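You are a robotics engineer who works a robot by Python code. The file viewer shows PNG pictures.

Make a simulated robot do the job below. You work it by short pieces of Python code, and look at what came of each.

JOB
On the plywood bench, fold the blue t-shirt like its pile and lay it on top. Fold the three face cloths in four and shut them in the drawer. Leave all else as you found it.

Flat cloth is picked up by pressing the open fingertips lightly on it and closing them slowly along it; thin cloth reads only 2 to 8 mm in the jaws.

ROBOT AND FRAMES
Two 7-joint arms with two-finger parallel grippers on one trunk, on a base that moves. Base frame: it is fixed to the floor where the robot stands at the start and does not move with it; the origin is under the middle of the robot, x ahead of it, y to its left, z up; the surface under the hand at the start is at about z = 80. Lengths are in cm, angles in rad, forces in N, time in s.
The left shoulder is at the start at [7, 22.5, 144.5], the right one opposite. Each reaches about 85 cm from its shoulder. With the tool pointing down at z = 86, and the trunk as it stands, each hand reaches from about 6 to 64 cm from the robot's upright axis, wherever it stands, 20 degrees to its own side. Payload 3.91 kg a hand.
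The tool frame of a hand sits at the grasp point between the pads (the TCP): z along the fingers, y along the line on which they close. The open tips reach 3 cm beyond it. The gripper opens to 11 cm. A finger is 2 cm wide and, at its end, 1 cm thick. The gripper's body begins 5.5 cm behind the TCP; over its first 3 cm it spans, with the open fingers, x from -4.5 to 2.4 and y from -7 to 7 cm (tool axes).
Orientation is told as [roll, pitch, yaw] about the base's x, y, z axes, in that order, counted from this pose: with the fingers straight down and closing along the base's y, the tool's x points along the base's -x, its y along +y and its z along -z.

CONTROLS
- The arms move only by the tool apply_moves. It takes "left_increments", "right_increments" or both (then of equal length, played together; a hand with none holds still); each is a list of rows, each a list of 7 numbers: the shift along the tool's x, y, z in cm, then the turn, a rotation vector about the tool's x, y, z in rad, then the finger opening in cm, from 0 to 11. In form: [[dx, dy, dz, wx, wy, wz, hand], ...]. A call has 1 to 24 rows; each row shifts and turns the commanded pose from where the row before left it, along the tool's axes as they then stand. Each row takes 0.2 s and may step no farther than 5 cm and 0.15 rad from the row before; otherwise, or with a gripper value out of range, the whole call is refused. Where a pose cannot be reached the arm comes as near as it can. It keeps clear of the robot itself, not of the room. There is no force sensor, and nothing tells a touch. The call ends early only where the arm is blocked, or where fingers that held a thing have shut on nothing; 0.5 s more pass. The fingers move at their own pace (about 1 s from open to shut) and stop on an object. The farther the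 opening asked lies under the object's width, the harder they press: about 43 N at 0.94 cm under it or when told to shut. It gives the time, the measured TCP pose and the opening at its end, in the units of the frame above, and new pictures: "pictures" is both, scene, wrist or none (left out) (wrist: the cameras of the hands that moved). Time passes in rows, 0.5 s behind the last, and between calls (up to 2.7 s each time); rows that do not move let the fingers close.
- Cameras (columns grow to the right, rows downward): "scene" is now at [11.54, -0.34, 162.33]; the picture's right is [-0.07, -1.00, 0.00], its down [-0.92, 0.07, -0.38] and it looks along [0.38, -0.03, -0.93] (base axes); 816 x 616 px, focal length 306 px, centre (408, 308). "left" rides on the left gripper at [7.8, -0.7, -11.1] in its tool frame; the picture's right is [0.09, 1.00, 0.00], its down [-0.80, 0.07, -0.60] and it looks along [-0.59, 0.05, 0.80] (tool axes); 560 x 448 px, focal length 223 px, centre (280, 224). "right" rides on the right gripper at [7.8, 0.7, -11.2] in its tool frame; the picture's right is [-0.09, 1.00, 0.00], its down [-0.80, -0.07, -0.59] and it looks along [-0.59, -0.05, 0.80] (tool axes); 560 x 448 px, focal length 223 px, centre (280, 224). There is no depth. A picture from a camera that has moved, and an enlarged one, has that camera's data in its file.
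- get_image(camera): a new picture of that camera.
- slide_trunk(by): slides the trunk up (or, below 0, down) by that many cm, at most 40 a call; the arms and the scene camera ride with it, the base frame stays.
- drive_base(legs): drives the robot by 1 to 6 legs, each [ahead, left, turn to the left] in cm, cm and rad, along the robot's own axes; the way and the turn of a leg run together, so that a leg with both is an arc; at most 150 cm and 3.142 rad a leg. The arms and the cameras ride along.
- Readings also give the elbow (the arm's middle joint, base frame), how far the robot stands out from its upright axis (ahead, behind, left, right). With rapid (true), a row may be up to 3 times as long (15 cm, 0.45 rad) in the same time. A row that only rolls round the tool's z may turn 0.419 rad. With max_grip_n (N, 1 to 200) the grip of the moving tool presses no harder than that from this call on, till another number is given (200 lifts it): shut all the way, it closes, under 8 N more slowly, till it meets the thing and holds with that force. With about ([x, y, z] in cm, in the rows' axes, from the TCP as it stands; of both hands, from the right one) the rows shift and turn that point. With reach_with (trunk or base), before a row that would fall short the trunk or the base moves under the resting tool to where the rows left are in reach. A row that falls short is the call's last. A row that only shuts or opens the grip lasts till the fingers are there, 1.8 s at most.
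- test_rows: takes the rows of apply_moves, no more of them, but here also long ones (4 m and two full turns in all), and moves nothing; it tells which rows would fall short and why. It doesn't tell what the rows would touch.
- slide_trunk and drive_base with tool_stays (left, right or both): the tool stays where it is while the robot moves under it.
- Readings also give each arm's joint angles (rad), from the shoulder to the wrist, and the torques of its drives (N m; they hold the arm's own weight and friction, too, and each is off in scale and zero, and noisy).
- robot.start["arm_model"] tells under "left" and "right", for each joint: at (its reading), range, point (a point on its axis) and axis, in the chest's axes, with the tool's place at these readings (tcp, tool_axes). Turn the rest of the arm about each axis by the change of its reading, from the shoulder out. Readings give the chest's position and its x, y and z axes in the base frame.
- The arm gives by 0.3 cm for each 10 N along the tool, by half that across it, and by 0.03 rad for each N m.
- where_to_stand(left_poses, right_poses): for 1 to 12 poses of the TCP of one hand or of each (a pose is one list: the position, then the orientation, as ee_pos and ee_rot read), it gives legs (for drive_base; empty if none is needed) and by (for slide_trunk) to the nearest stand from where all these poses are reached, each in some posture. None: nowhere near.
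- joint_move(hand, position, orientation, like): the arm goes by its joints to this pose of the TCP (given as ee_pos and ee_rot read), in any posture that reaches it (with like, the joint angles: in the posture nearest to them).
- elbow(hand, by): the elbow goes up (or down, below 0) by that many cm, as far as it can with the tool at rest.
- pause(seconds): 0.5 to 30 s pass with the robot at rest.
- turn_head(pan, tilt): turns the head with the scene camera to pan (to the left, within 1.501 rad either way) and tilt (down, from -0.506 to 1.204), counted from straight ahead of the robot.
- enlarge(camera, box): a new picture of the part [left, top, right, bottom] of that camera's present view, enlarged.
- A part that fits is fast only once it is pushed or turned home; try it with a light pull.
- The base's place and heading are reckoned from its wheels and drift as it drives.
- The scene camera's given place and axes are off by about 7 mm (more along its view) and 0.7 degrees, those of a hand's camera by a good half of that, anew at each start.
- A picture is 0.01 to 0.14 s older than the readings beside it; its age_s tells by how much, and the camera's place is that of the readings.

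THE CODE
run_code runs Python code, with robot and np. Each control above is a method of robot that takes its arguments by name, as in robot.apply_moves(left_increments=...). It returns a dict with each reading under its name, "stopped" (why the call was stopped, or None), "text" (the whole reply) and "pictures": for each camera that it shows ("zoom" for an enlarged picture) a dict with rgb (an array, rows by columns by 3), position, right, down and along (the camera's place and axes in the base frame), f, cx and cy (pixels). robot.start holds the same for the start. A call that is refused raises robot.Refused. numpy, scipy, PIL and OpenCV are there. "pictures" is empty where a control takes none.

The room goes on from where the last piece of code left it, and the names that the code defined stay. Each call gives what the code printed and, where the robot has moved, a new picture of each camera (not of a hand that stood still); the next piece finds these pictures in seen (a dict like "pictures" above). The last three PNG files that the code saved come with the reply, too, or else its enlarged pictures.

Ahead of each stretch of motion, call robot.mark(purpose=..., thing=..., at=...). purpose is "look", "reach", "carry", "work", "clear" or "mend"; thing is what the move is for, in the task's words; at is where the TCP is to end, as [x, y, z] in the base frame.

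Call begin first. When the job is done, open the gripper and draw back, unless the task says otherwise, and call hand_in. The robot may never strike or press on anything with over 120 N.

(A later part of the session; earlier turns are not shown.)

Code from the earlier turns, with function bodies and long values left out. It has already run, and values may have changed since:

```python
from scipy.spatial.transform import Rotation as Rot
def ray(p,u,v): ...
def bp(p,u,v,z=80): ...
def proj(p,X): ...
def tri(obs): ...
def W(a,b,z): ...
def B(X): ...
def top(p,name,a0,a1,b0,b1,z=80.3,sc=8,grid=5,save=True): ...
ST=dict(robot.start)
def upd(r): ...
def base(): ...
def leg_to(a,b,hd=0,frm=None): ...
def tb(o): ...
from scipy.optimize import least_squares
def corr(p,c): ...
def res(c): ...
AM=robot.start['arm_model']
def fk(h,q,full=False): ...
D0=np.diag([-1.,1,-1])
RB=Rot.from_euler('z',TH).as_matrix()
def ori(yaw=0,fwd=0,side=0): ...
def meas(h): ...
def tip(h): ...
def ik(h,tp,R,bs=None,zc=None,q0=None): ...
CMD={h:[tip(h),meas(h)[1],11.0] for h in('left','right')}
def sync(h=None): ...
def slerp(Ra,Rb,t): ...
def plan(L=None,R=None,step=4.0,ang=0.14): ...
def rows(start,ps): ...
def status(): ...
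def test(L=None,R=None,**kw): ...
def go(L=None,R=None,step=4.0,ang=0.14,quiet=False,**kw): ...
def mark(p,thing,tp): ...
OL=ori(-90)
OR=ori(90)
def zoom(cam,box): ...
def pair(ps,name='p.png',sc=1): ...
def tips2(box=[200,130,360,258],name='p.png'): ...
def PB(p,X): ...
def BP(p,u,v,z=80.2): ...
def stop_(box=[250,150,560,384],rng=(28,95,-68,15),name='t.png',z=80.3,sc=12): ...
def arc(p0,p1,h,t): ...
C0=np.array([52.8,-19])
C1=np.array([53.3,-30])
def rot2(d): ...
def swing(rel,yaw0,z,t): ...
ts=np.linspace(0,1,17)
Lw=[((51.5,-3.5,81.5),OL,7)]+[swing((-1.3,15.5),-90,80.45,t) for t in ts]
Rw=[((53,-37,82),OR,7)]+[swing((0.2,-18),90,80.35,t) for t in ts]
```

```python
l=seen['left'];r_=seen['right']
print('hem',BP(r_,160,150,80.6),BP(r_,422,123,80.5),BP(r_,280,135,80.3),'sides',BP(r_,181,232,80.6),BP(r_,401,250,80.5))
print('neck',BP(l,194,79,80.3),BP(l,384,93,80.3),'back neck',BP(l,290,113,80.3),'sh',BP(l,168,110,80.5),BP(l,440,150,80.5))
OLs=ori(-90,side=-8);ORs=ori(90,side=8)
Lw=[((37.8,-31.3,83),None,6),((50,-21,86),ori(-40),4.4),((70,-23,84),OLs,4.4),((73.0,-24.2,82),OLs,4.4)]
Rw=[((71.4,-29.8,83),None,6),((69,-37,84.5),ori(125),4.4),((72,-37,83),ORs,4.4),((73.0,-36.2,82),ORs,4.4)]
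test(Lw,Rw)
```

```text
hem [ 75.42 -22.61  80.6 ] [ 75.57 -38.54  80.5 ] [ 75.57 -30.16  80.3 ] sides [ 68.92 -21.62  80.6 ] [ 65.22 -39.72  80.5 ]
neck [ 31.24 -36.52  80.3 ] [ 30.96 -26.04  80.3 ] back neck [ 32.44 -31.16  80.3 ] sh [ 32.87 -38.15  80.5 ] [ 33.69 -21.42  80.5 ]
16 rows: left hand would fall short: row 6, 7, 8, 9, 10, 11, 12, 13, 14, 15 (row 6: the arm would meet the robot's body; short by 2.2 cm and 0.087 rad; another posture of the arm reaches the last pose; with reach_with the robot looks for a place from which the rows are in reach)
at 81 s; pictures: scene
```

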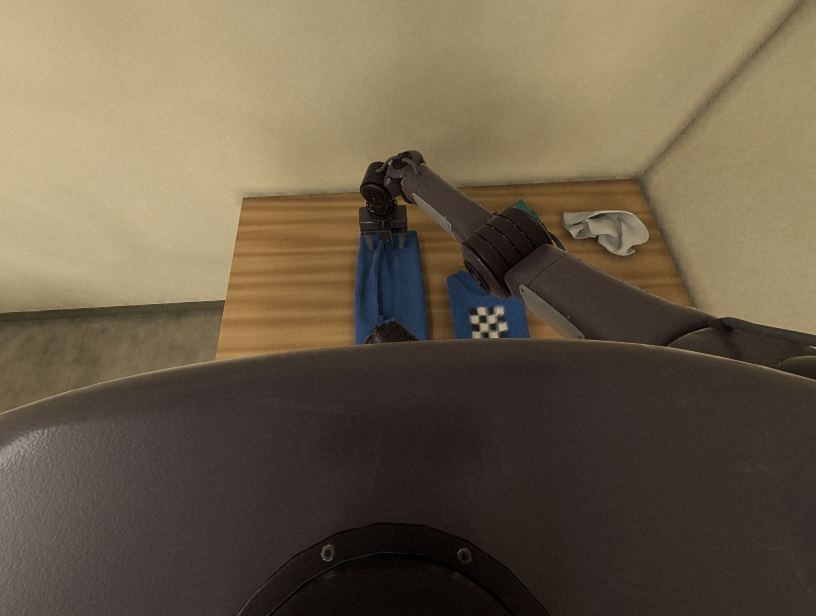

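```python
print(ST['left_elbow'],B(ST['left_elbow']))
for mid,y in (((48,-17,85),-20),((55,-20,85),-20),((46,-16,85),-50),((58,-22,85),0)):
    Lw=[((37.8,-31.3,83),None,6),(mid,ori(y),4.4),((70,-22.5,84),OLs,4.4),((73.0,-24.4,82),OLs,4.4)]
    Rw=[((71.4,-29.8,83),None,6),((69,-37,84.5),ori(125),4.4),((72,-37.5,83),ORs,4.4),((73.0,-36.7,82),ORs,4.4)]
    test(Lw,Rw)
```

```text
[16.1, 3.8, 104.5] [ 16.37  -2.41 104.5 ]
19 rows: left hand would fall short: row 8, 9, 10, 11, 12, 13, 14, 15, 16, 17 (row 8: the arm would meet the robot's body; short by 2.2 cm and 0.052 rad; another posture of the arm reaches the last pose; with reach_with the robot looks for a place from which the rows are in reach)
19 rows: left hand would fall short: row 8, 9, 10, 11, 12, 13, 14, 15, 16, 17 (row 8: the arm would meet the robot's body; short by 3.0 cm and 0.052 rad; another posture of the arm reaches the last pose; with reach_with the robot looks for a place from which the rows are in reach)
17 rows: left hand would fall short: row 7, 8, 9, 10, 11, 12, 13, 14, 15 (row 7: the arm would meet the robot's body; short by 2.5 cm and 0.122 rad; another posture of the arm reaches the last pose; with reach_with the robot looks for a place from which the rows are in reach)
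22 rows: every row is in reach
at 81 s; pictures: scene
```

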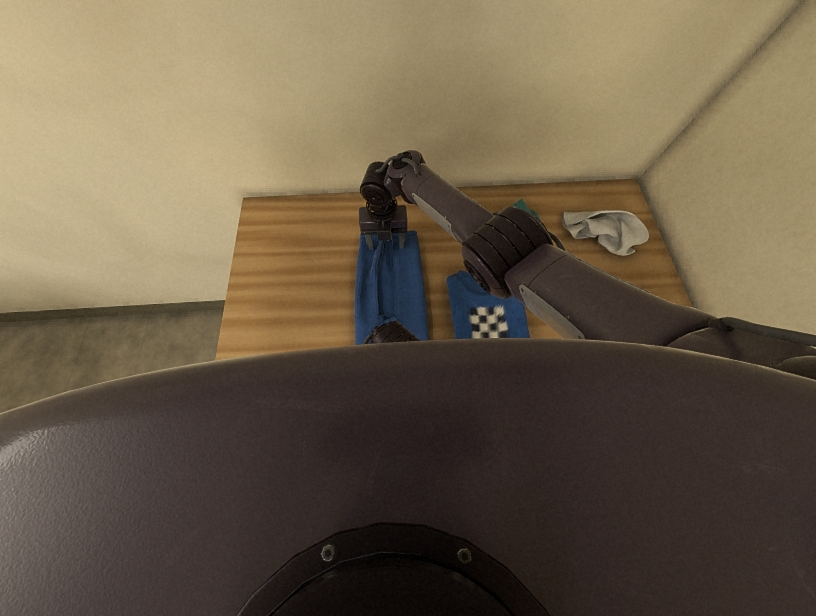

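```python
mark('reach','blue t-shirt',(73,-24.4,81))
Lw=[((37.8,-31.3,83),None,6),((58,-21,85),ori(-3),4.4),((70,-22.5,84),OLs,4.4),((72.6,-24.4,82),OLs,4.4)]
Rw=[((71.4,-29.8,83),None,6),((69,-37,84.5),ori(125),4.4),((72,-37.5,83),ORs,4.4),((72.6,-36.7,82),ORs,4.4)]
r=test(Lw,Rw)
if 'every row' in r['text']:
    go(Lw,Rw);a,b=tips2(box=[180,110,380,270])
```

```text
20 rows: every row is in reach
left tip [ 72.61 -24.46  82.08] err [ 0.01 -0.06  0.08] rot err 0.005 open 4.32 q [ 0.73 -0.01 -0.28  0.69 -1.01 -1.2  -0.38] tq [18.2  -1.75  1.05  8.9  -0.08  0.5  -0.06]
right tip [ 72.6  -36.81  82.  ] err [-0.   -0.11 -0.  ] rot err 0.006 open 4.35 q [ 0.6  -0.12 -0.13  0.84 -0.63 -1.39 -0.76] tq [11.95 -2.04 -0.11  7.62  0.08  0.36 -0.11]
base [ 13.82 -31.9    0.01] chest z 133.46 t 86.8
at 87 s; pictures: scene, right, left, p.png
```

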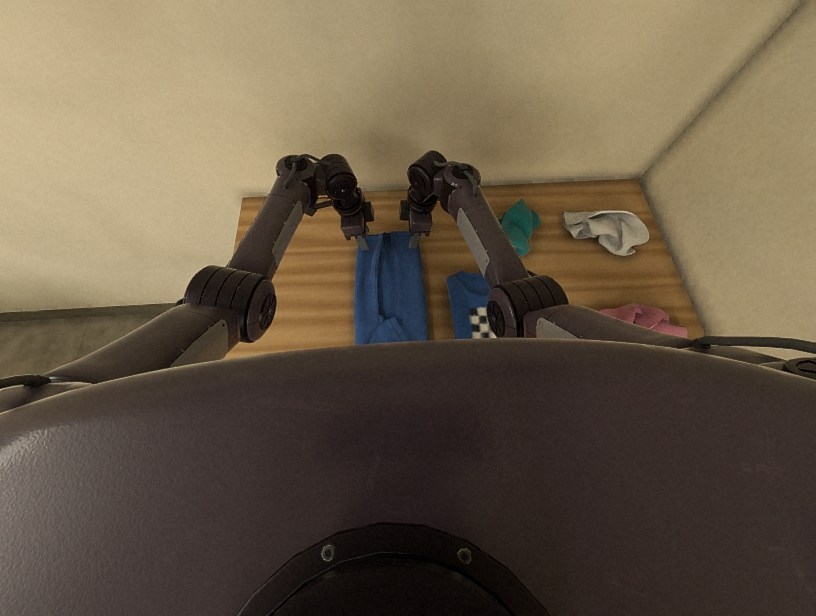

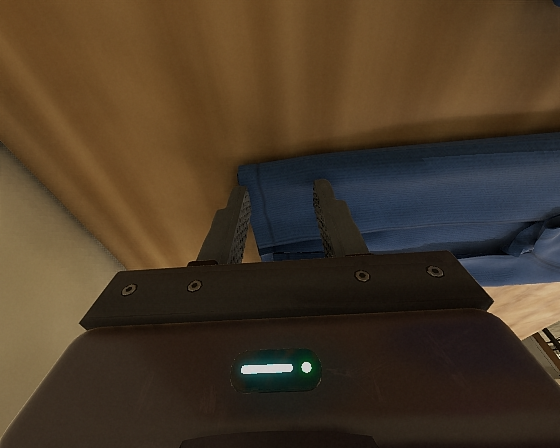

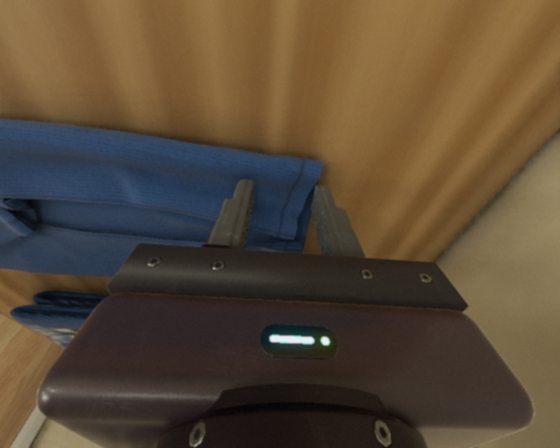

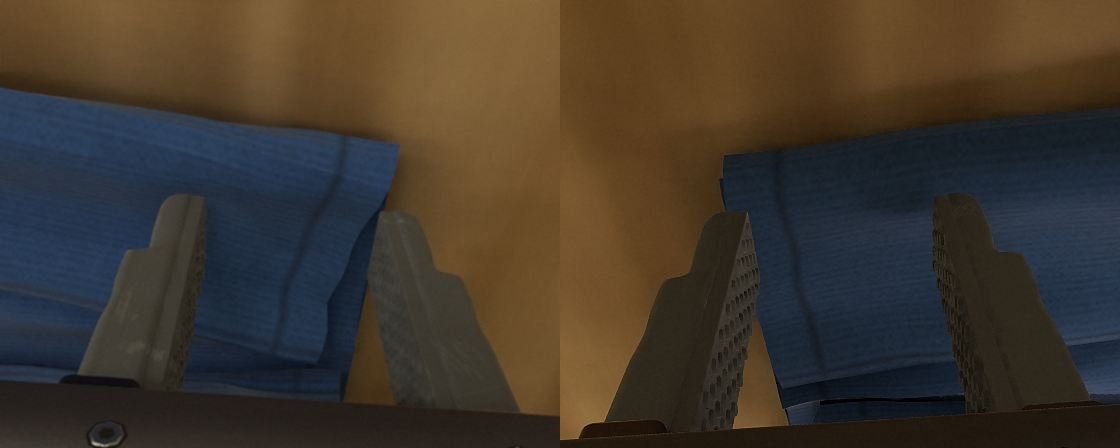

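```python
eL=BP(a,399,145,80.6);eL2=BP(a,385,200,80.6);eR=BP(b,163,156,80.5);print(eL,eL2,eR)
aL=eL2[0]-0.85-2.16;aR=eR[0]-0.8-2.17;bL=eL[1]-1.7;bR=eR[1]+1.7
mark('work','blue t-shirt',(aL,bL,80.4))
go([((aL,bL,81),None,None),((aL,bL,80.3),None,None,2)],[((aR,bR,81),None,None),((aR,bR,80.3),None,None,2)])
PIN=[(None,None,1.6,3),(None,None,0,1)]
go(PIN,PIN)
a,b=tips2()
```

```text
[ 75.43 -22.38  80.6 ] [ 75.41 -24.03  80.6 ] [ 75.44 -38.59  80.5 ]
left tip [ 72.45 -24.12  80.53] err [ 0.05 -0.04  0.23] rot err 0.006 open 4.32 q [ 0.73 -0.   -0.32  0.65 -0.95 -1.15 -0.42] tq [16.52 -2.13  0.79  6.47 -0.07  0.36 -0.08]
right tip [ 72.51 -36.91  80.55] err [ 0.04 -0.02  0.25] rot err 0.006 open 4.39 q [ 0.61 -0.1  -0.15  0.79 -0.61 -1.33 -0.78] tq [10.16 -0.91 -0.22  5.44  0.19  0.03 -0.17]
base [ 13.81 -31.9    0.01] chest z 133.49 t 87.8
left tip [ 72.49 -24.12  80.53] err [ 0.09 -0.05  0.23] rot err 0.001 open 0.78 q [ 0.74 -0.01 -0.31  0.64 -0.95 -1.15 -0.42] tq [16.28 -0.97  0.81  6.94  0.02  0.21 -0.12]
right tip [ 72.6  -36.92  80.53] err [ 0.13 -0.03  0.23] rot err 0.006 open 0.58 q [ 0.61 -0.1  -0.15  0.78 -0.61 -1.33 -0.78] tq [ 9.94 -0.91 -0.05  5.73  0.23 -0.01 -0.09]
base [ 13.81 -31.9    0.01] chest z 133.46 t 94.5
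at 95 s; pictures: scene, right, left, p.png
```

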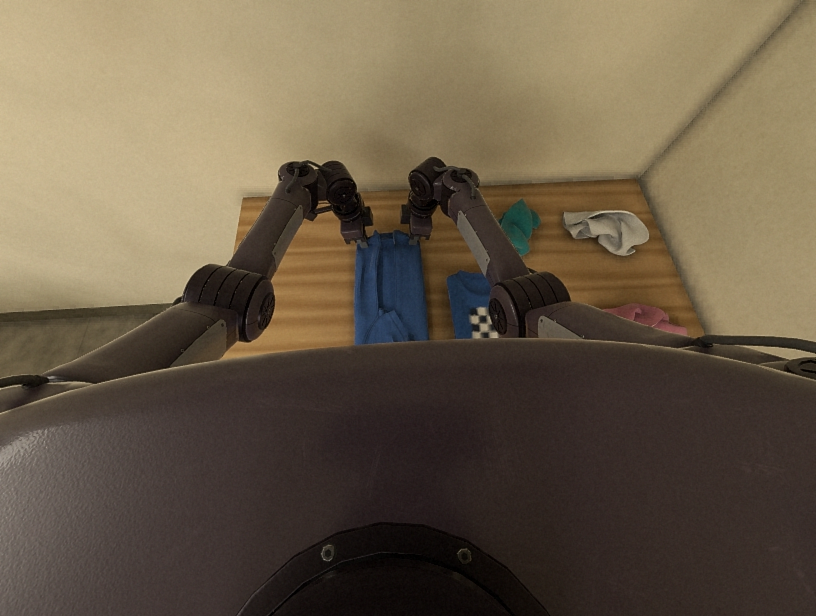

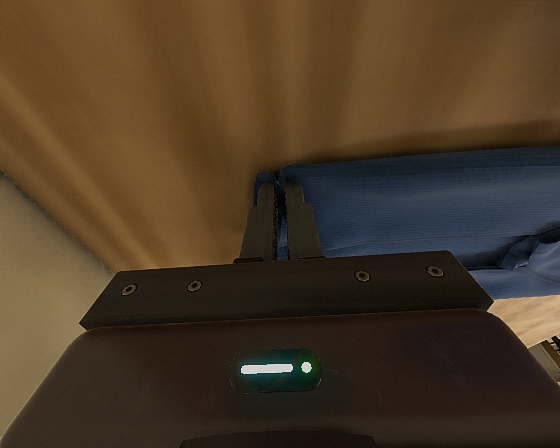

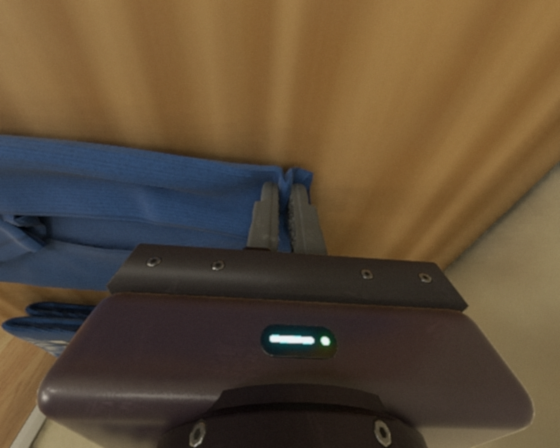

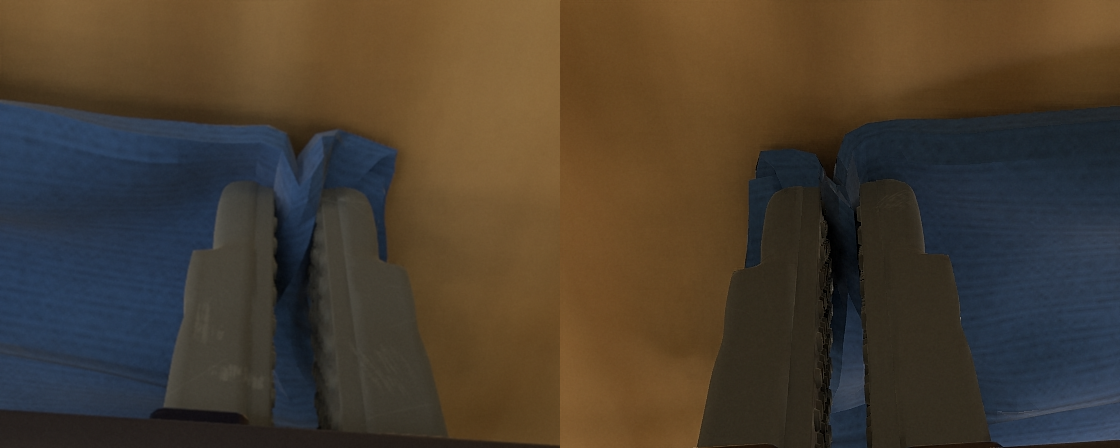

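```python
L0_,L1_=(72.45,bL,80.5),(42.0,bL+.5,82.6)
R0_,R1_=(72.55,bR,80.5),(42.0,bR+.5,82.6)
mark('work','blue t-shirt',L1_)
def fo(t,s): return ori(s*90,fwd=38*t,side=s*8)
ts=np.linspace(0,1,17)[1:]
Lw=[(arc(L0_,L1_,10.5,t),fo(t,-1),None) for t in ts];Rw=[(arc(R0_,R1_,10.5,t),fo(t,1),None) for t in ts]
test(Lw,Rw)
for h,w in(('left',Lw),('right',Rw)):
    for i in (7,15): print(ik(h,w[i][0],w[i][1],bs=(1,-32,0)))
```

```text
16 rows: every row is in reach
(array([ 0.37,  0.02, -0.15,  1.49, -1.18, -1.4 , -0.22]), 0.0016740838694228365)
(array([-0.  ,  0.67, -1.05,  1.92,  0.39, -0.89, -0.72]), 0.0047046615543205016)
(array([ 0.29, -0.06, -0.24,  1.54, -0.66, -1.46, -0.65]), 0.0011738269388390527)
(array([-0.13,  0.42, -0.93,  1.86,  0.54, -0.88, -1.07]), 0.0038181015884717374)
at 95 s; pictures: scene
```

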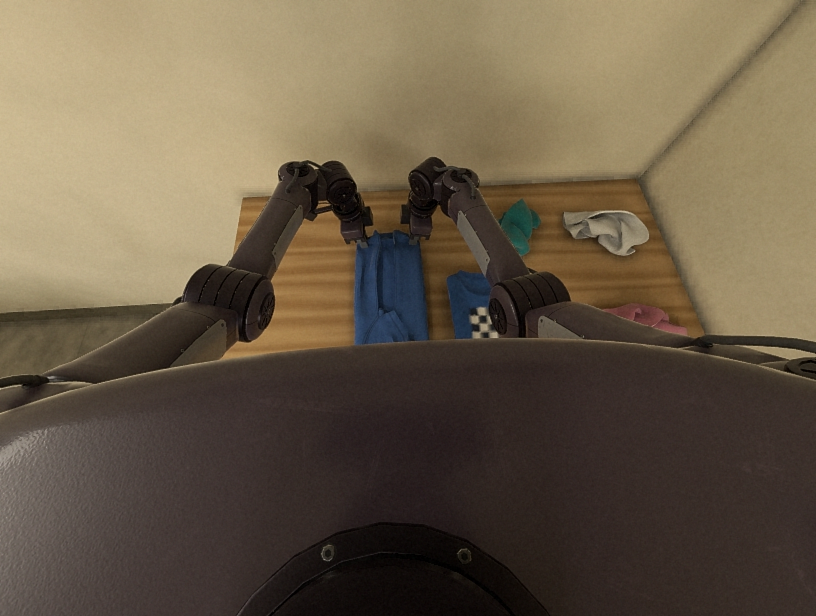

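```python
def side2(pts,bl,br):
    return ([((a,bl+db,z),ori(-90,fwd=f,side=-8),None,n) for a,db,z,f,n in pts],[((a,br+db,z),ori(90,fwd=f,side=8),None,n) for a,db,z,f,n in pts])
go(*side2([(72.3,0,82.5,2,1),(71,0,86,6,2),(68,0,89.5,11,2),(64,0,91.5,16,2)],bL,bR),quiet=True)
upd(robot.drive_base(legs=[leg_to(1.5,-31.5)]));sync();status()
go(*side2([(47.5,.5,89.5,24,2),(44,.5,86,32,2),(42.2,.5,82.8,38,2)],bL,bR))
a,b=tips2(box=[120,60,440,316])
p=stop_(box=[230,170,560,419])
```

```text
left tip [ 51.59 -23.79  91.56] err [0. 0. 0.] rot err 0.000 open 0.75 q [ 0.17 -0.16 -0.02  1.68 -1.27 -1.59 -0.29] tq [11.74 -2.38 -1.84  8.36  0.33  0.61 -0.11]
right tip [ 51.48 -36.59  91.53] err [0. 0. 0.] rot err 0.000 open 0.54 q [ 0.11 -0.1  -0.18  1.75 -0.81 -1.56 -0.57] tq [ 7.72 -2.14 -0.72  7.63  0.43  0.57 -0.13]
base [  1.32 -31.68  -0.  ] chest z 133.55 t 99.0
left tip [ 42.36 -23.53  82.84] err [0.16 0.05 0.04] rot err 0.004 open 0.75 q [ 0.3   0.76 -1.4   1.93  0.4  -0.96 -0.45] tq [ 7.13  0.86  4.25  7.61  0.87  0.67 -0.09]
right tip [ 42.36 -36.39  82.74] err [ 0.16  0.01 -0.06] rot err 0.002 open 0.54 q [ 0.38  0.69 -1.48  1.9   0.43 -1.02 -0.43] tq [ 5.24  0.84  3.57  6.73  0.85  0.61 -0.04]
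base [  1.32 -31.68  -0.  ] chest z 133.55 t 101.5
at 102 s; pictures: scene, right, left, p.png, t.png
```

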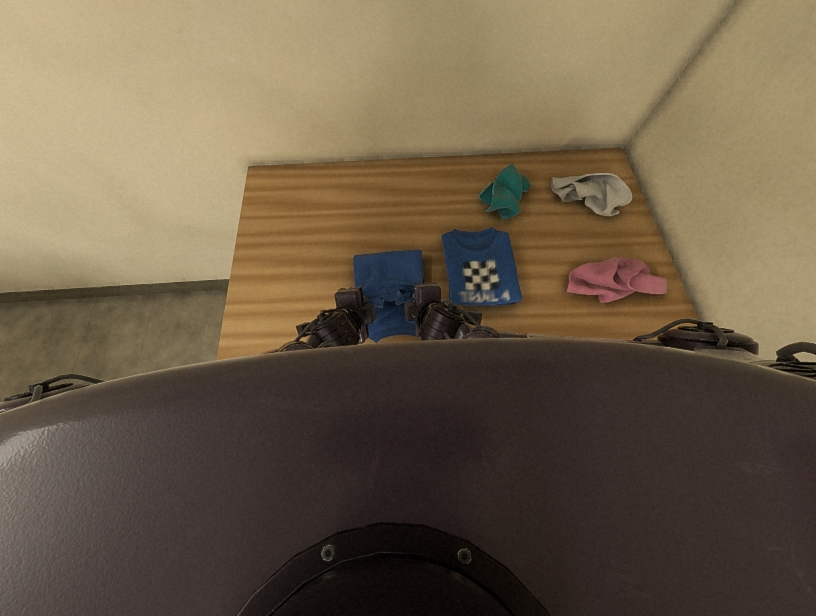

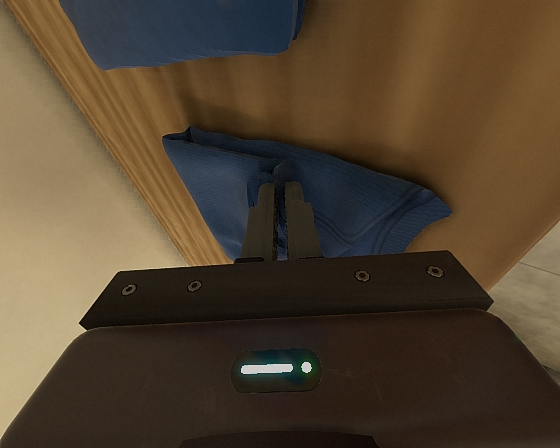

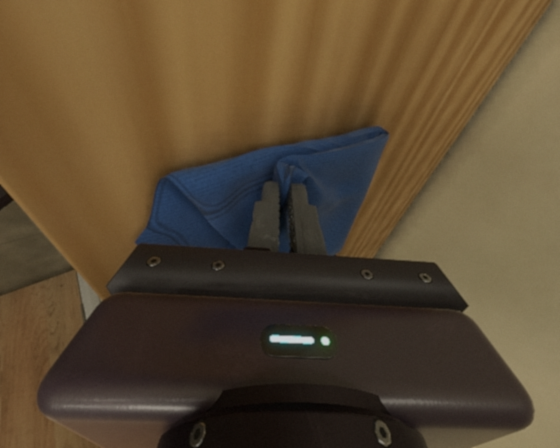

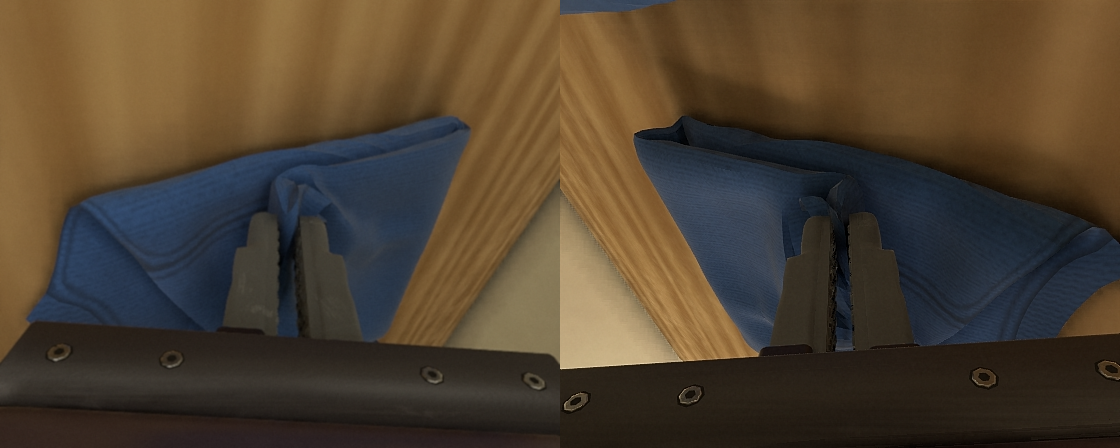

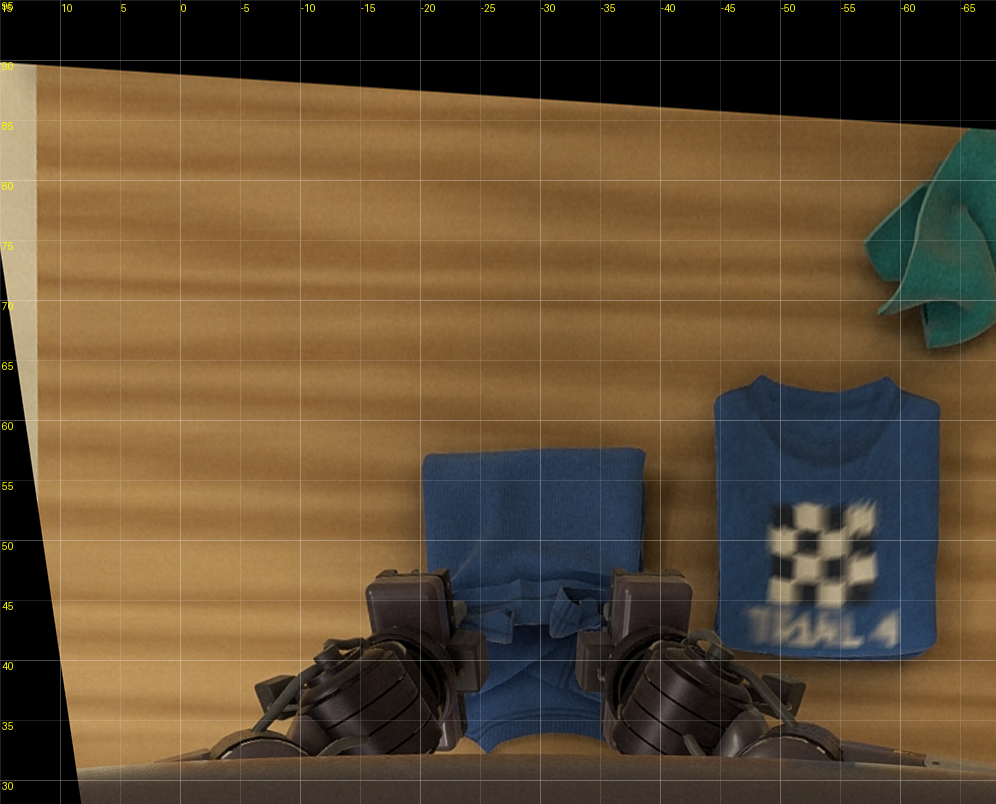

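```python
mark('work','blue t-shirt',(39,bL+.5,82.5))
go(*side2([(40.5,.5,83.3,38,2),(38.9,.5,82.5,38,2)],bL,bR),quiet=True)
mark('clear','blue t-shirt',(33,bL+.5,86))
Lw,Rw=side2([(38.9,.5,82.5,38,1),(36.8,.5,82.0,20,3),(33.3,.5,81.3,5,3),(32,.5,85,0,2)],bL,bR)
Lw=[(w[0],w[1],2.2,w[3]) for w in Lw];Rw=[(w[0],w[1],2.2,w[3]) for w in Rw]
test(Lw,Rw)
go(Lw,Rw)
p=stop_(box=[300,200,540,381],rng=(25,70,-68,-10),sc=16,z=81.3)
```

```text
9 rows: every row is in reach
left tip [ 32.13 -23.59  84.93] err [ 0.13 -0.01 -0.07] rot err 0.004 open 2.24 q [-0.43 -0.07 -0.23  2.06 -0.44 -1.62 -0.96] tq [ 3.14 -2.24 -2.51  8.84 -0.15  0.42 -0.08]
right tip [ 32.05 -36.41  84.91] err [ 0.05 -0.02 -0.09] rot err 0.007 open 2.24 q [-0.4  -0.07 -0.28  2.02 -0.53 -1.63 -0.81] tq [ 2.63 -1.95 -2.1   7.56  0.15  0.33 -0.01]
base [  1.33 -31.69  -0.  ] chest z 133.57 t 111.8
at 112 s; pictures: scene, right, left, t.png
```

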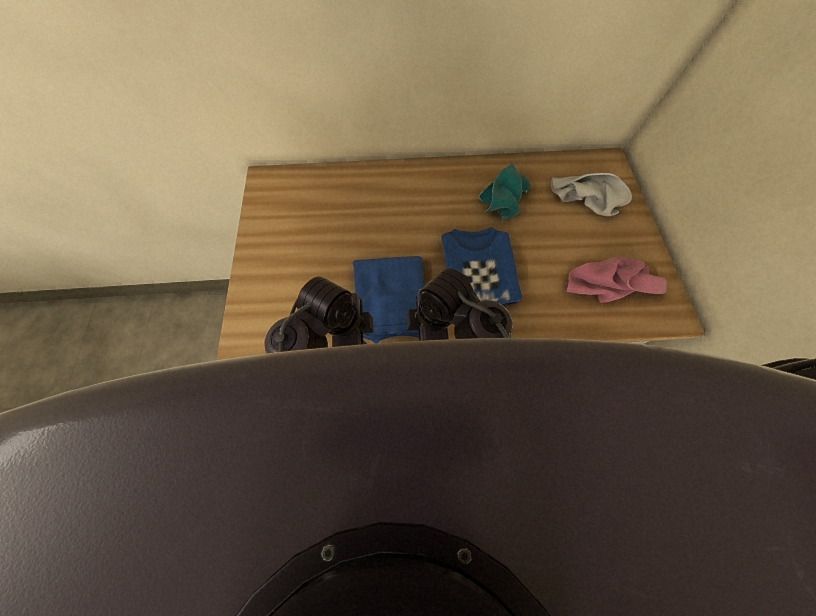

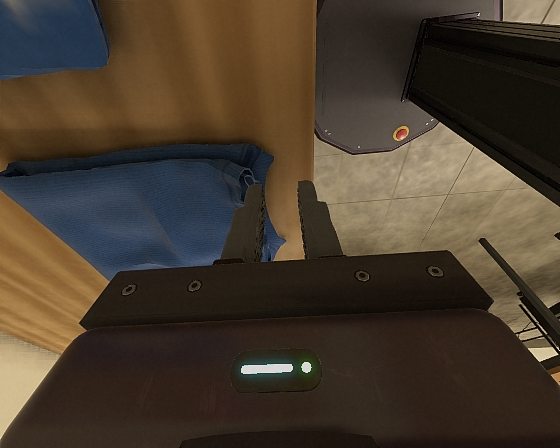

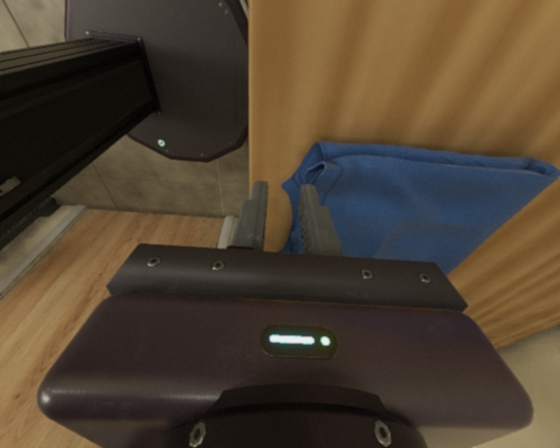

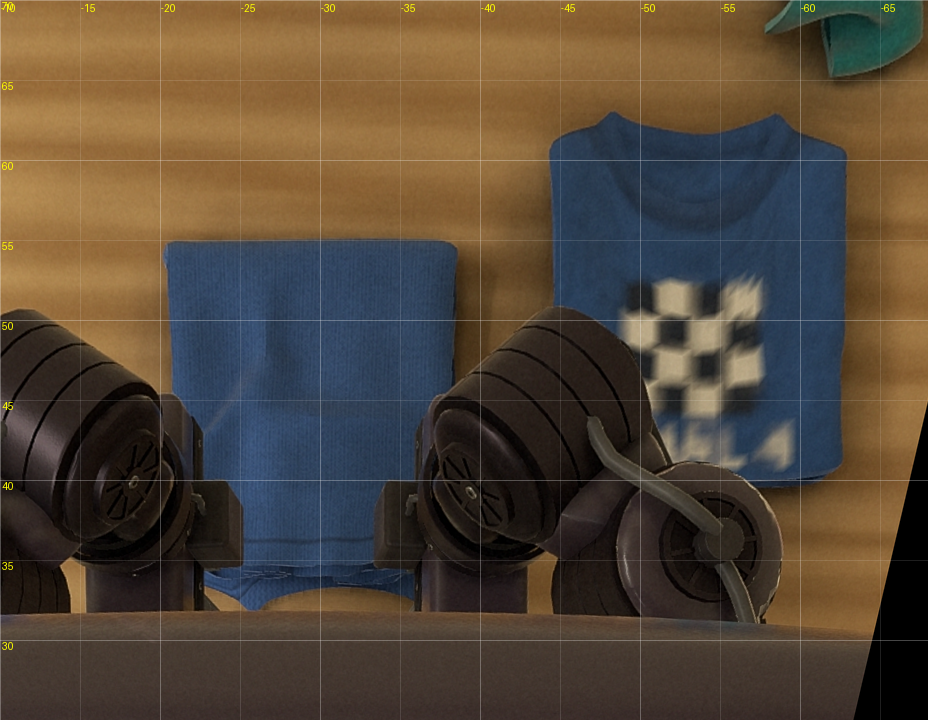

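```python
mark('reach','blue t-shirt',(53.3,-23,81))
def fo2(f,s): return ori(s*90,fwd=f,side=s*8)
Lw=[((42,-23.2,86),fo2(-3,-1),4.3),((51,-23,85),fo2(-9,-1),4.3),((53.3,-23,83),fo2(-10,-1),4.3)]
Rw=[((42,-36,86),fo2(-3,1),4.3),((51,-35.8,85),fo2(-9,1),4.3),((53.3,-35.8,83),fo2(-10,1),4.3)]
test(Lw,Rw);go(Lw,Rw)
a,b=tips2(box=[150,90,410,298])
p=stop_(box=[300,200,540,381],rng=(25,70,-68,-10),sc=16,z=81.3)
```

```text
7 rows: left hand would fall short: row 7 (row 7: the arm would meet the robot's body; short by 3.0 cm and 0.017 rad; another posture of the arm reaches the last pose; with reach_with the robot looks for a place from which the rows are in reach)
right hand would fall short: row 6, 7 (row 6: the arm would meet the robot's body; short by 2.1 cm and 0.017 rad; another posture of the arm reaches the last pose; with reach_with the robot looks for a place from which the rows are in reach)
!! time: 118.1
left_ee_pos: [56.33, -1.91, 87.83]
left_ee_rot: [-0.155, -0.138, -1.178]
left_opening: 4.35
left_joint angles: [0.368, -0.138, -0.34, 1.241, 0.878, -1.808, -2.075]
left_joint torques: [14.33, -3.3, -0.76, 8.42, -0.26, 0.01, -0.16]
left_elbow: [24.4, -4.8, 106.6]
right_ee_pos: [59.42, -15.39, 88.08]
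right_ee_rot: [0.136, -0.141, 1.936]
right_opening: 4.35
right_joint angles: [0.408, -0.138, -0.538, 1.189, 1.318, -1.864, -2.334]
right_joint torques: [9.6, -3.33, 0.08, 7.27, 0.2, -0.03, -0.07]
right_elbow: [38.3, -37.1, 107.1]
right hand out of reach, approached as far as the arm can: row 6 (row 6: the arm would meet the robot's body; short by 2.1 cm and 0.017 rad)
left joints allow
left tip [ 51.19 -22.98  84.89] err [-2.11  0.02  1.89] rot err 0.021 open 4.35 q [ 0.37 -0.14 -0.34  1.24  0.88 -1.81 -2.08] tq [14.33 -3.3  -0.76  8.42 -0.26  0.01 -0.16]
right tip [ 49.14 -35.81  85.14] err [-4.16 -0.01  2.14] rot err 0.040 open 4.35 q [ 0.41 -0.14 -0.54  1.19  1.32 -1.86 -2.33] tq [ 9.6  -3.33  0.08  7.27  0.2  -0.03 -0.07]
base [  1.33 -31.69  -0.  ] chest z 133.55 t 118.1
Traceback (most recent call last):
  File "code40", line 5, in <module>
    test(Lw,Rw);go(Lw,Rw)
                ~~^^^^^^^
  File "code9", line 79, in go
    raise RuntimeError('move ended short')
RuntimeError: move ended short
at 118 s; pictures: scene, right, left
```

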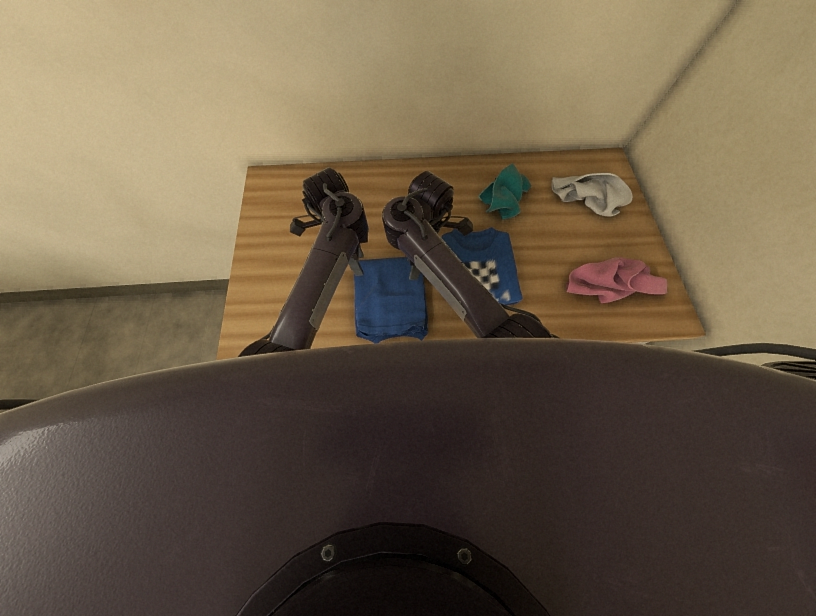

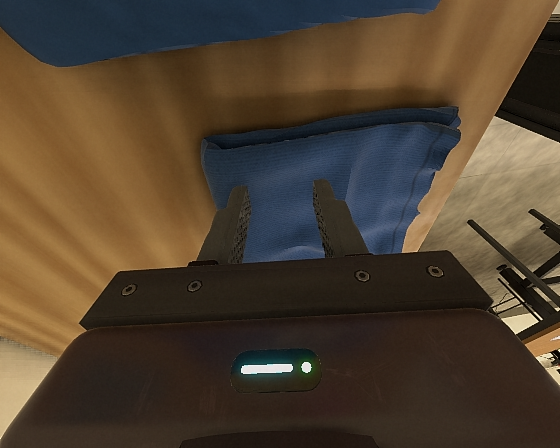

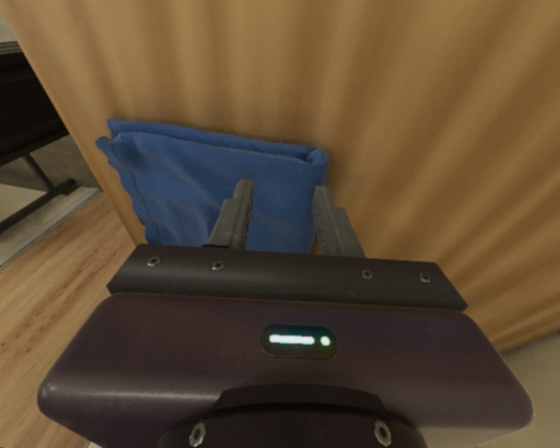

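```python
def ok(L=None,R=None,show=True,**kw):
    out=plan(L,R,**kw);n=len(next(iter(out.values())))
    idx=list(range(n)) if n<=24 else sorted(set(np.linspace(0,n-1,24).round().astype(int)))
    r=robot.test_rows(**{k+'_increments':rows(CMD[k],[v[i] for i in idx]) for k,v in out.items()})
    g='every row' in r['text']
    if show and not g: print(n,'rows:',r['text'][:500])
    return g
def run(L=None,R=None,step=4.0,ang=0.14,**kw):
    if not ok(L,R,step=step,ang=ang): raise RuntimeError('not in reach, nothing moved')
    return go(L,R,step=step,ang=ang,**kw)
for f,sd in ((-10,0),(-10,3),(-10,14),(-7,8),(-5,8),(-8,4),(0,8)):
    o=lambda s: ori(s*90,fwd=f,side=s*sd)
    Lw=[((53,-22.8,83.5),o(-1),4.3),((53.3,-22.8,80.6),o(-1),4.3),((53.3,-22.8,90),ori(-90,fwd=5,side=-sd),4.3)]
    Rw=[((53,-36,83.5),o(1),4.3),((53.3,-36,80.6),o(1),4.3),((53.3,-36,90),ori(90,fwd=5,side=sd),4.3)]
    print(f,sd,ok(Lw,Rw,show=False),ik('left',*Lw[1][:2])[0],ik('right',*Rw[1][:2])[0])
```

```text
-10 0 False [ 0.5  -0.2  -0.29  0.9   0.77 -1.62 -1.99] [ 0.6  -0.34 -0.26  0.7   0.92 -1.51 -2.08]
-10 3 False [ 0.48 -0.21 -0.23  0.93  0.76 -1.61 -2.02] [ 0.58 -0.34 -0.2   0.74  0.92 -1.51 -2.12]
-10 14 False [ 0.46 -0.26  0.02  0.98  0.7  -1.61 -2.14] [ 0.52 -0.35  0.    0.86  0.82 -1.53 -2.19]
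-7 8 False [ 0.42 -0.24 -0.13  1.03  0.75 -1.58 -2.09] [ 0.5  -0.35 -0.12  0.87  0.93 -1.47 -2.21]
-5 8 False [ 0.39 -0.24 -0.13  1.08  0.75 -1.55 -2.1 ] [ 0.46 -0.35 -0.13  0.93  0.92 -1.46 -2.21]
-8 4 False [ 0.45 -0.21 -0.21  0.98  0.77 -1.59 -2.04] [ 0.54 -0.34 -0.2   0.81  0.94 -1.49 -2.15]
0 8 False [ 0.31 -0.25 -0.13  1.18  0.75 -1.48 -2.11] [ 0.37 -0.35 -0.15  1.06  0.88 -1.4  -2.18]
at 118 s; pictures: scene
```

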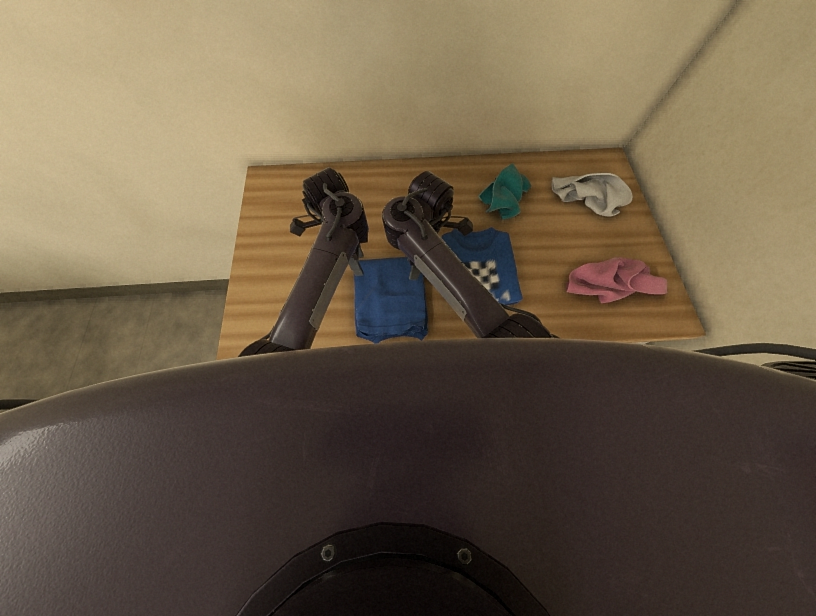

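```python
def ik5(h,tp,R,j5,q0=None,bs=None,zc=None):
    bs=base() if bs is None else bs; zc=ST['chest position'][2] if zc is None else zc
    Rc=Rot.from_euler('z',bs[2]).as_matrix()
    p=Rc.T@(np.array(tp)-3*R[:,2]-np.array([bs[0],bs[1],zc]))-[.45,0,0];Rt=Rc.T@R
    rg=np.array(AM[h]['range']);q0=np.array(ST[h+'_joint angles']) if q0 is None else np.array(q0)
    q0=np.clip(q0,rg[:,0]+.04,rg[:,1]-.04)
    def rs(q):
        a,b=fk(h,q);return np.r_[a-p,30*Rot.from_matrix(b@Rt.T).as_rotvec(),5*(q[4]-j5),0.02*(q-q0)]
    f=least_squares(rs,q0,bounds=(rg[:,0]+.03,rg[:,1]-.03))
    return f.x,float(np.linalg.norm(f.fun[:6])),fk(h,f.x,True)[2][3]
for h in CMD:
    q=None
    for j5 in np.arange(1.3,-1.3,-.3):
        q,e,el=ik5(h,*CMD[h][:2],j5,q);print(h,q,'%.2f'%e,el)
```

```text
left [ 0.48 -0.13 -0.41  1.07  1.3  -1.85 -2.45] 0.00 [ 21.87  17.67 -25.38]
left [ 0.4  -0.14 -0.34  1.18  1.   -1.81 -2.19] 0.00 [ 20.01  17.71 -26.42]
left [ 0.35 -0.15 -0.27  1.26  0.7  -1.79 -1.95] 0.00 [ 18.54  17.56 -27.09]
left [ 0.31 -0.16 -0.19  1.3   0.4  -1.78 -1.72] 0.00 [ 17.53  17.22 -27.45]
left [ 0.29 -0.18 -0.11  1.33  0.1  -1.77 -1.5 ] 0.00 [ 17.02  16.75 -27.56]
left [ 0.29 -0.21 -0.02  1.32 -0.2  -1.77 -1.27] 0.00 [ 17.04  16.22 -27.44]
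left [ 0.32 -0.23  0.07  1.29 -0.5  -1.78 -1.04] 0.00 [ 17.6   15.71 -27.1 ]
left [ 0.36 -0.25  0.17  1.23 -0.8  -1.79 -0.81] 0.00 [ 18.68  15.3  -26.52]
left [ 0.42 -0.27  0.26  1.15 -1.1  -1.82 -0.57] 0.00 [ 20.25  15.06 -25.69]
right [ 0.42 -0.18 -0.5   1.13  1.3  -1.83 -2.34] 0.00 [ 20.3  -16.18 -25.94]
right [ 0.35 -0.18 -0.44  1.24  1.   -1.79 -2.09] 0.00 [ 18.45 -16.34 -26.87]
right [ 0.3  -0.19 -0.37  1.31  0.7  -1.77 -1.85] 0.00 [ 16.98 -16.32 -27.47]
right [ 0.26 -0.2  -0.3   1.35  0.4  -1.76 -1.62] 0.00 [ 15.94 -16.08 -27.79]
right [ 0.24 -0.22 -0.22  1.37  0.1  -1.75 -1.4 ] 0.00 [ 15.38 -15.66 -27.87]
right [ 0.24 -0.24 -0.13  1.37 -0.2  -1.75 -1.17] 0.00 [ 15.34 -15.12 -27.75]
right [ 0.25 -0.27 -0.04  1.34 -0.5  -1.76 -0.95] 0.00 [ 15.83 -14.55 -27.42]
right [ 0.29 -0.29  0.05  1.29 -0.8  -1.77 -0.71] 0.00 [ 16.85 -14.   -26.89]
right [ 0.35 -0.31  0.14  1.21 -1.1  -1.8  -0.47] 0.00 [ 18.35 -13.54 -26.11]
at 118 s; pictures: none, as the robot has not moved
```

```python
mark('reach','blue t-shirt',(53.3,-23,81))
upd(robot.drive_base(legs=[leg_to(9,-30)],tool_stays='both'));sync();status()
upd(robot.slide_trunk(by=11,tool_stays='both'));sync();status()
for f,sd in ((-10,8),(-10,3),(-10,14),(-7,8)):
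    o=lambda s: ori(s*90,fwd=f,side=s*sd)
    Lw=[((53,-22.8,83.5),o(-1),4.3),((53.3,-22.8,80.6),o(-1),4.3),((53.3,-22.8,90),ori(-90,fwd=5,side=-sd),4.3)]
    Rw=[((53,-36,83.5),o(1),4.3),((53.3,-36,80.6),o(1),4.3),((53.3,-36,90),ori(90,fwd=5,side=sd),4.3)]
    print(f,sd,ok(Lw,Rw))
```

```text
left tip [ 51.21 -23.1   84.91] err [0. 0. 0.] rot err 0.000 open 4.35 q [ 0.17 -0.03 -0.54  1.52  0.98 -1.89 -2.01] tq [10.85 -3.46  0.15  8.55 -0.27  0.11 -0.16]
right tip [ 49.21 -35.94  85.12] err [0. 0. 0.] rot err 0.000 open 4.35 q [ 0.23  0.1  -0.74  1.55  1.38 -2.   -2.21] tq [ 7.47 -2.7   1.36  6.81  0.19 -0.05 -0.14]
base [  9.26 -29.44   0.01] chest z 133.55 t 120.5
left tip [ 51.19 -23.08  84.83] err [0. 0. 0.] rot err 0.000 open 4.35 q [ 0.14 -0.12 -0.43  1.41  0.97 -1.74 -2.09] tq [10.63 -3.25 -1.65  9.11  0.01 -0.18 -0.04]
right tip [ 49.2  -35.9   85.04] err [0. 0. 0.] rot err 0.000 open 4.35 q [ 0.17 -0.06 -0.58  1.4   1.43 -1.81 -2.41] tq [ 7.57 -2.77 -0.37  7.3   0.2  -0.24 -0.02]
base [  9.25 -29.43   0.01] chest z 137.45 t 121.8
6 rows: left hand would fall short: row 1, 2, 3 (row 1: the arm would meet the robot's body; short by 0.5 cm and 0.0 rad; another posture of the arm reaches the last pose; with reach_with the robot looks for a place from which the rows are in reach)
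right hand would fall short: row 2, 3 (row 2: the arm would meet the robot's body; short by 2.0 cm and 0.017 rad; another posture of the arm reaches the last pose; with reach_with the robot looks for a place from which the rows are in reach)
-10 8 False
6 rows: left hand would fall short: row 3 (row 3: the arm would meet the robot's body; short by 1.0 cm and 0.0 rad; another posture of the arm reaches the last pose; with reach_with the robot looks for a place from which the rows are in reach)
-10 3 False
6 rows: left hand would fall short: row 1, 2, 3 (row 1: the arm would meet the robot's body; short by 0.9 cm and 0.035 rad; another posture of the arm reaches the last pose; with reach_with the robot looks for a place from which the rows are in reach)
right hand would fall short: row 1, 2, 3 (row 1: the arm would meet the robot's body; short by 0.5 cm and 0.017 rad; another posture of the arm reaches the last pose; with reach_with the robot looks for a place from which the rows are in reach)
-10 14 False
6 rows: left hand would fall short: row 1, 2, 3 (row 1: the arm would meet the robot's body; short by 0.4 cm and 0.0 rad; another posture of the arm reaches the last pose; with reach_with the robot looks for a place from which the rows are in reach)
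right hand would fall short: row 2, 3 (row 2: the arm would meet the robot's body; short by 2.0 cm and 0.0 rad; another posture of the arm reaches the last pose; with reach_with the robot looks for a place from which the rows are in reach)
-7 8 False
at 122 s; pictures: scene
```

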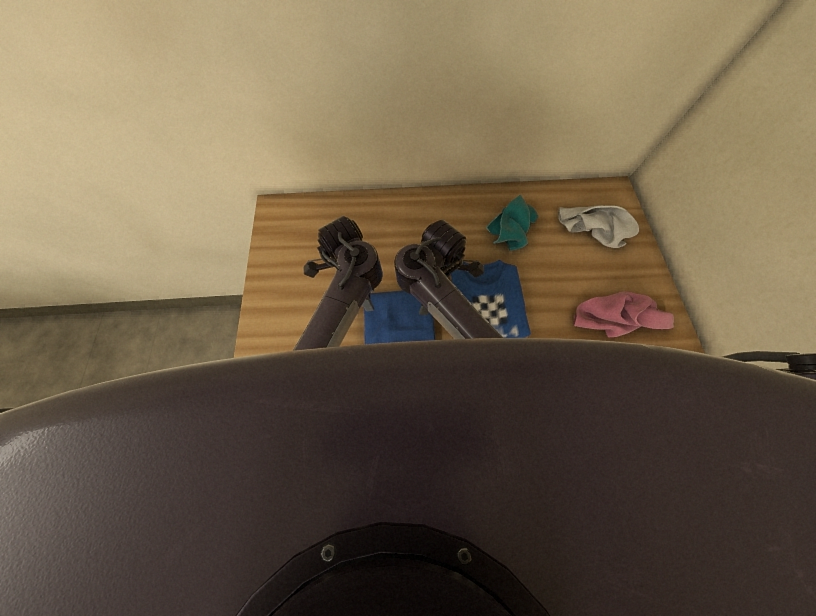

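```python
upd(robot.slide_trunk(by=7));sync();status()
def topose(tp,R):
    Rb=RB@R;return (W(*tp)-3*Rb[:,2]).tolist(),Rot.from_matrix(Rb@D0).as_euler('xyz').tolist()
def jpath(h,q1):
    q0=np.array(ST[h+'_joint angles']);bs=base();Rc=Rot.from_euler('z',bs[2]).as_matrix();o=[]
    for t in np.linspace(0,1,6):
        p,R=fk(h,q0+(q1-q0)*t);o.append(Rc@(p+3*R[:,2]+[.45,0,0])+[bs[0],bs[1],ST['chest position'][2]])
    return np.array(o)
def jm(h,tp,R,q):
    p,o=topose(tp,R);r=upd(robot.joint_move(hand=h,position=p,orientation=o,like=[float(x) for x in q]));sync(h);return r
TG={'left':((53.2,-22.8,85.5),fo2(-9,-1)),'right':((53.2,-36,85.5),fo2(-9,1))}
QQ={}
for h in TG:
    for j5 in (-.2,-.5,-.8): print(h,*ik5(h,*TG[h],j5),ik5(h,np.array(TG[h][0])-[0,0,5],TG[h][1],j5)[0])
    QQ[h]=ik5(h,*TG[h],-.5)[0];print(jpath(h,QQ[h]))
```

```text
left tip [ 51.23 -23.12  91.83] err [0. 0. 0.] rot err 0.000 open 4.35 q [ 0.14 -0.12 -0.44  1.41  0.97 -1.74 -2.09] tq [10.91 -3.32 -1.41  8.92 -0.05 -0.14 -0.11]
right tip [ 49.21 -35.86  92.05] err [0. 0. 0.] rot err 0.000 open 4.35 q [ 0.17 -0.05 -0.59  1.4   1.43 -1.82 -2.41] tq [ 7.42 -2.71 -0.25  7.37  0.09 -0.25 -0.03]
base [  9.25 -29.43   0.01] chest z 144.41 t 123.2
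left [ 0.15 -0.17 -0.12  1.2  -0.2  -1.51 -1.22] 1.6789359413927776e-05 [ 12.97  17.1  -28.84] [ 0.22 -0.15 -0.13  0.98 -0.2  -1.35 -1.22]
left [ 0.18 -0.14 -0.09  1.17 -0.5  -1.5  -0.95] 2.3639418462382996e-05 [ 13.86  18.   -28.78] [ 0.26 -0.09 -0.17  0.93 -0.5  -1.31 -0.91]
left [ 0.23 -0.1  -0.1   1.1  -0.8  -1.46 -0.66] 3.510652032352304e-05 [ 15.48  19.21 -28.48] [ 0.35 -0.01 -0.29  0.84 -0.8  -1.19 -0.56]
[[ 51.16 -22.96  92.12]
 [ 52.52 -21.69  90.66]
 [ 53.56 -21.07  89.18]
 [ 54.1  -21.1   87.75]
 [ 54.01 -21.72  86.48]
 [ 53.2  -22.8   85.5 ]]
right [ 0.14 -0.17 -0.11  1.22 -0.2  -1.51 -1.22] 2.101128653571739e-05 [ 12.73 -17.35 -28.93] [ 0.21 -0.15 -0.12  0.99 -0.2  -1.35 -1.22]
right [ 0.17 -0.14 -0.08  1.18 -0.5  -1.5  -0.95] 2.7784956258255716e-05 [ 13.6  -18.24 -28.88] [ 0.25 -0.09 -0.16  0.95 -0.5  -1.31 -0.91]
right [ 0.22 -0.1  -0.09  1.12 -0.8  -1.46 -0.66] 3.894742768319405e-05 [ 15.19 -19.44 -28.6 ] [ 0.34 -0.01 -0.28  0.86 -0.8  -1.2  -0.56]
[[ 49.05 -35.66  92.29]
 [ 51.01 -37.7   91.02]
 [ 52.73 -38.8   89.54]
 [ 53.88 -38.83  87.97]
 [ 54.12 -37.82  86.52]
 [ 53.2  -36.    85.5 ]]
at 123 s; pictures: scene, right, left
```

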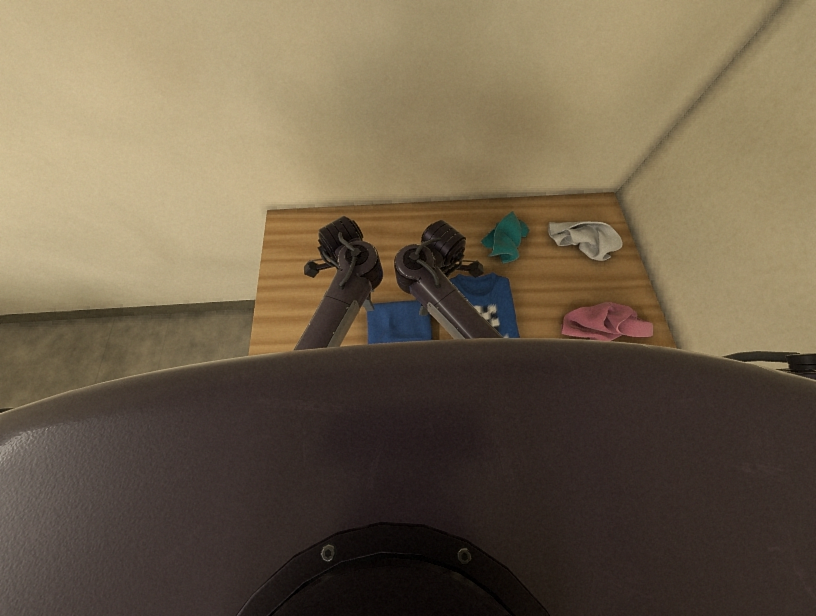

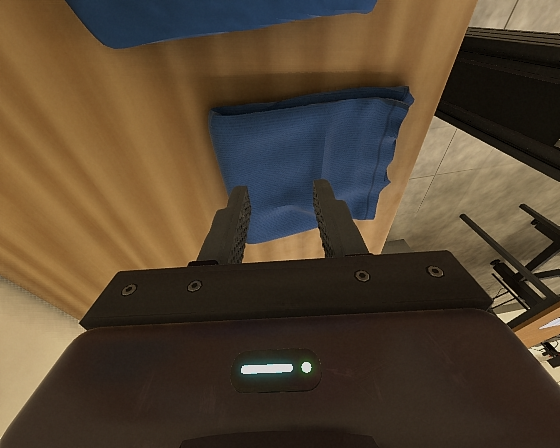

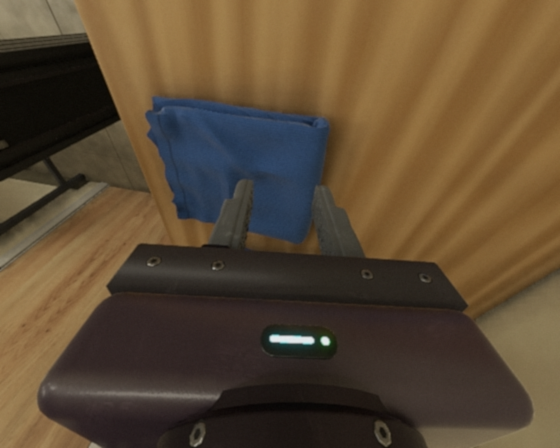

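```python
for h in ('right','left'):
    q=ik5(h,*TG[h],-.65)[0];jm(h,*TG[h],q)
status()
a,b=tips2(box=[150,90,410,298])
l=robot.get_image(camera='left')['pictures']['left'];r_=robot.get_image(camera='right')['pictures']['right']
```

```text
left tip [ 53.19 -22.8   85.46] err [0. 0. 0.] rot err 0.000 open 4.35 q [ 0.19 -0.12 -0.09  1.16 -0.66 -1.48 -0.8 ] tq [10.71 -2.76 -1.44  8.68 -0.4   0.15 -0.08]
right tip [ 53.17 -35.96  85.54] err [0.01 0.01 0.01] rot err 0.000 open 4.35 q [ 0.19 -0.12 -0.08  1.17 -0.67 -1.49 -0.79] tq [ 8.13 -2.26 -0.94  7.52 -0.06  0.08 -0.07]
base [  9.26 -29.44   0.01] chest z 144.5 t 130.4
at 130 s; pictures: scene, right, left, p.png
```

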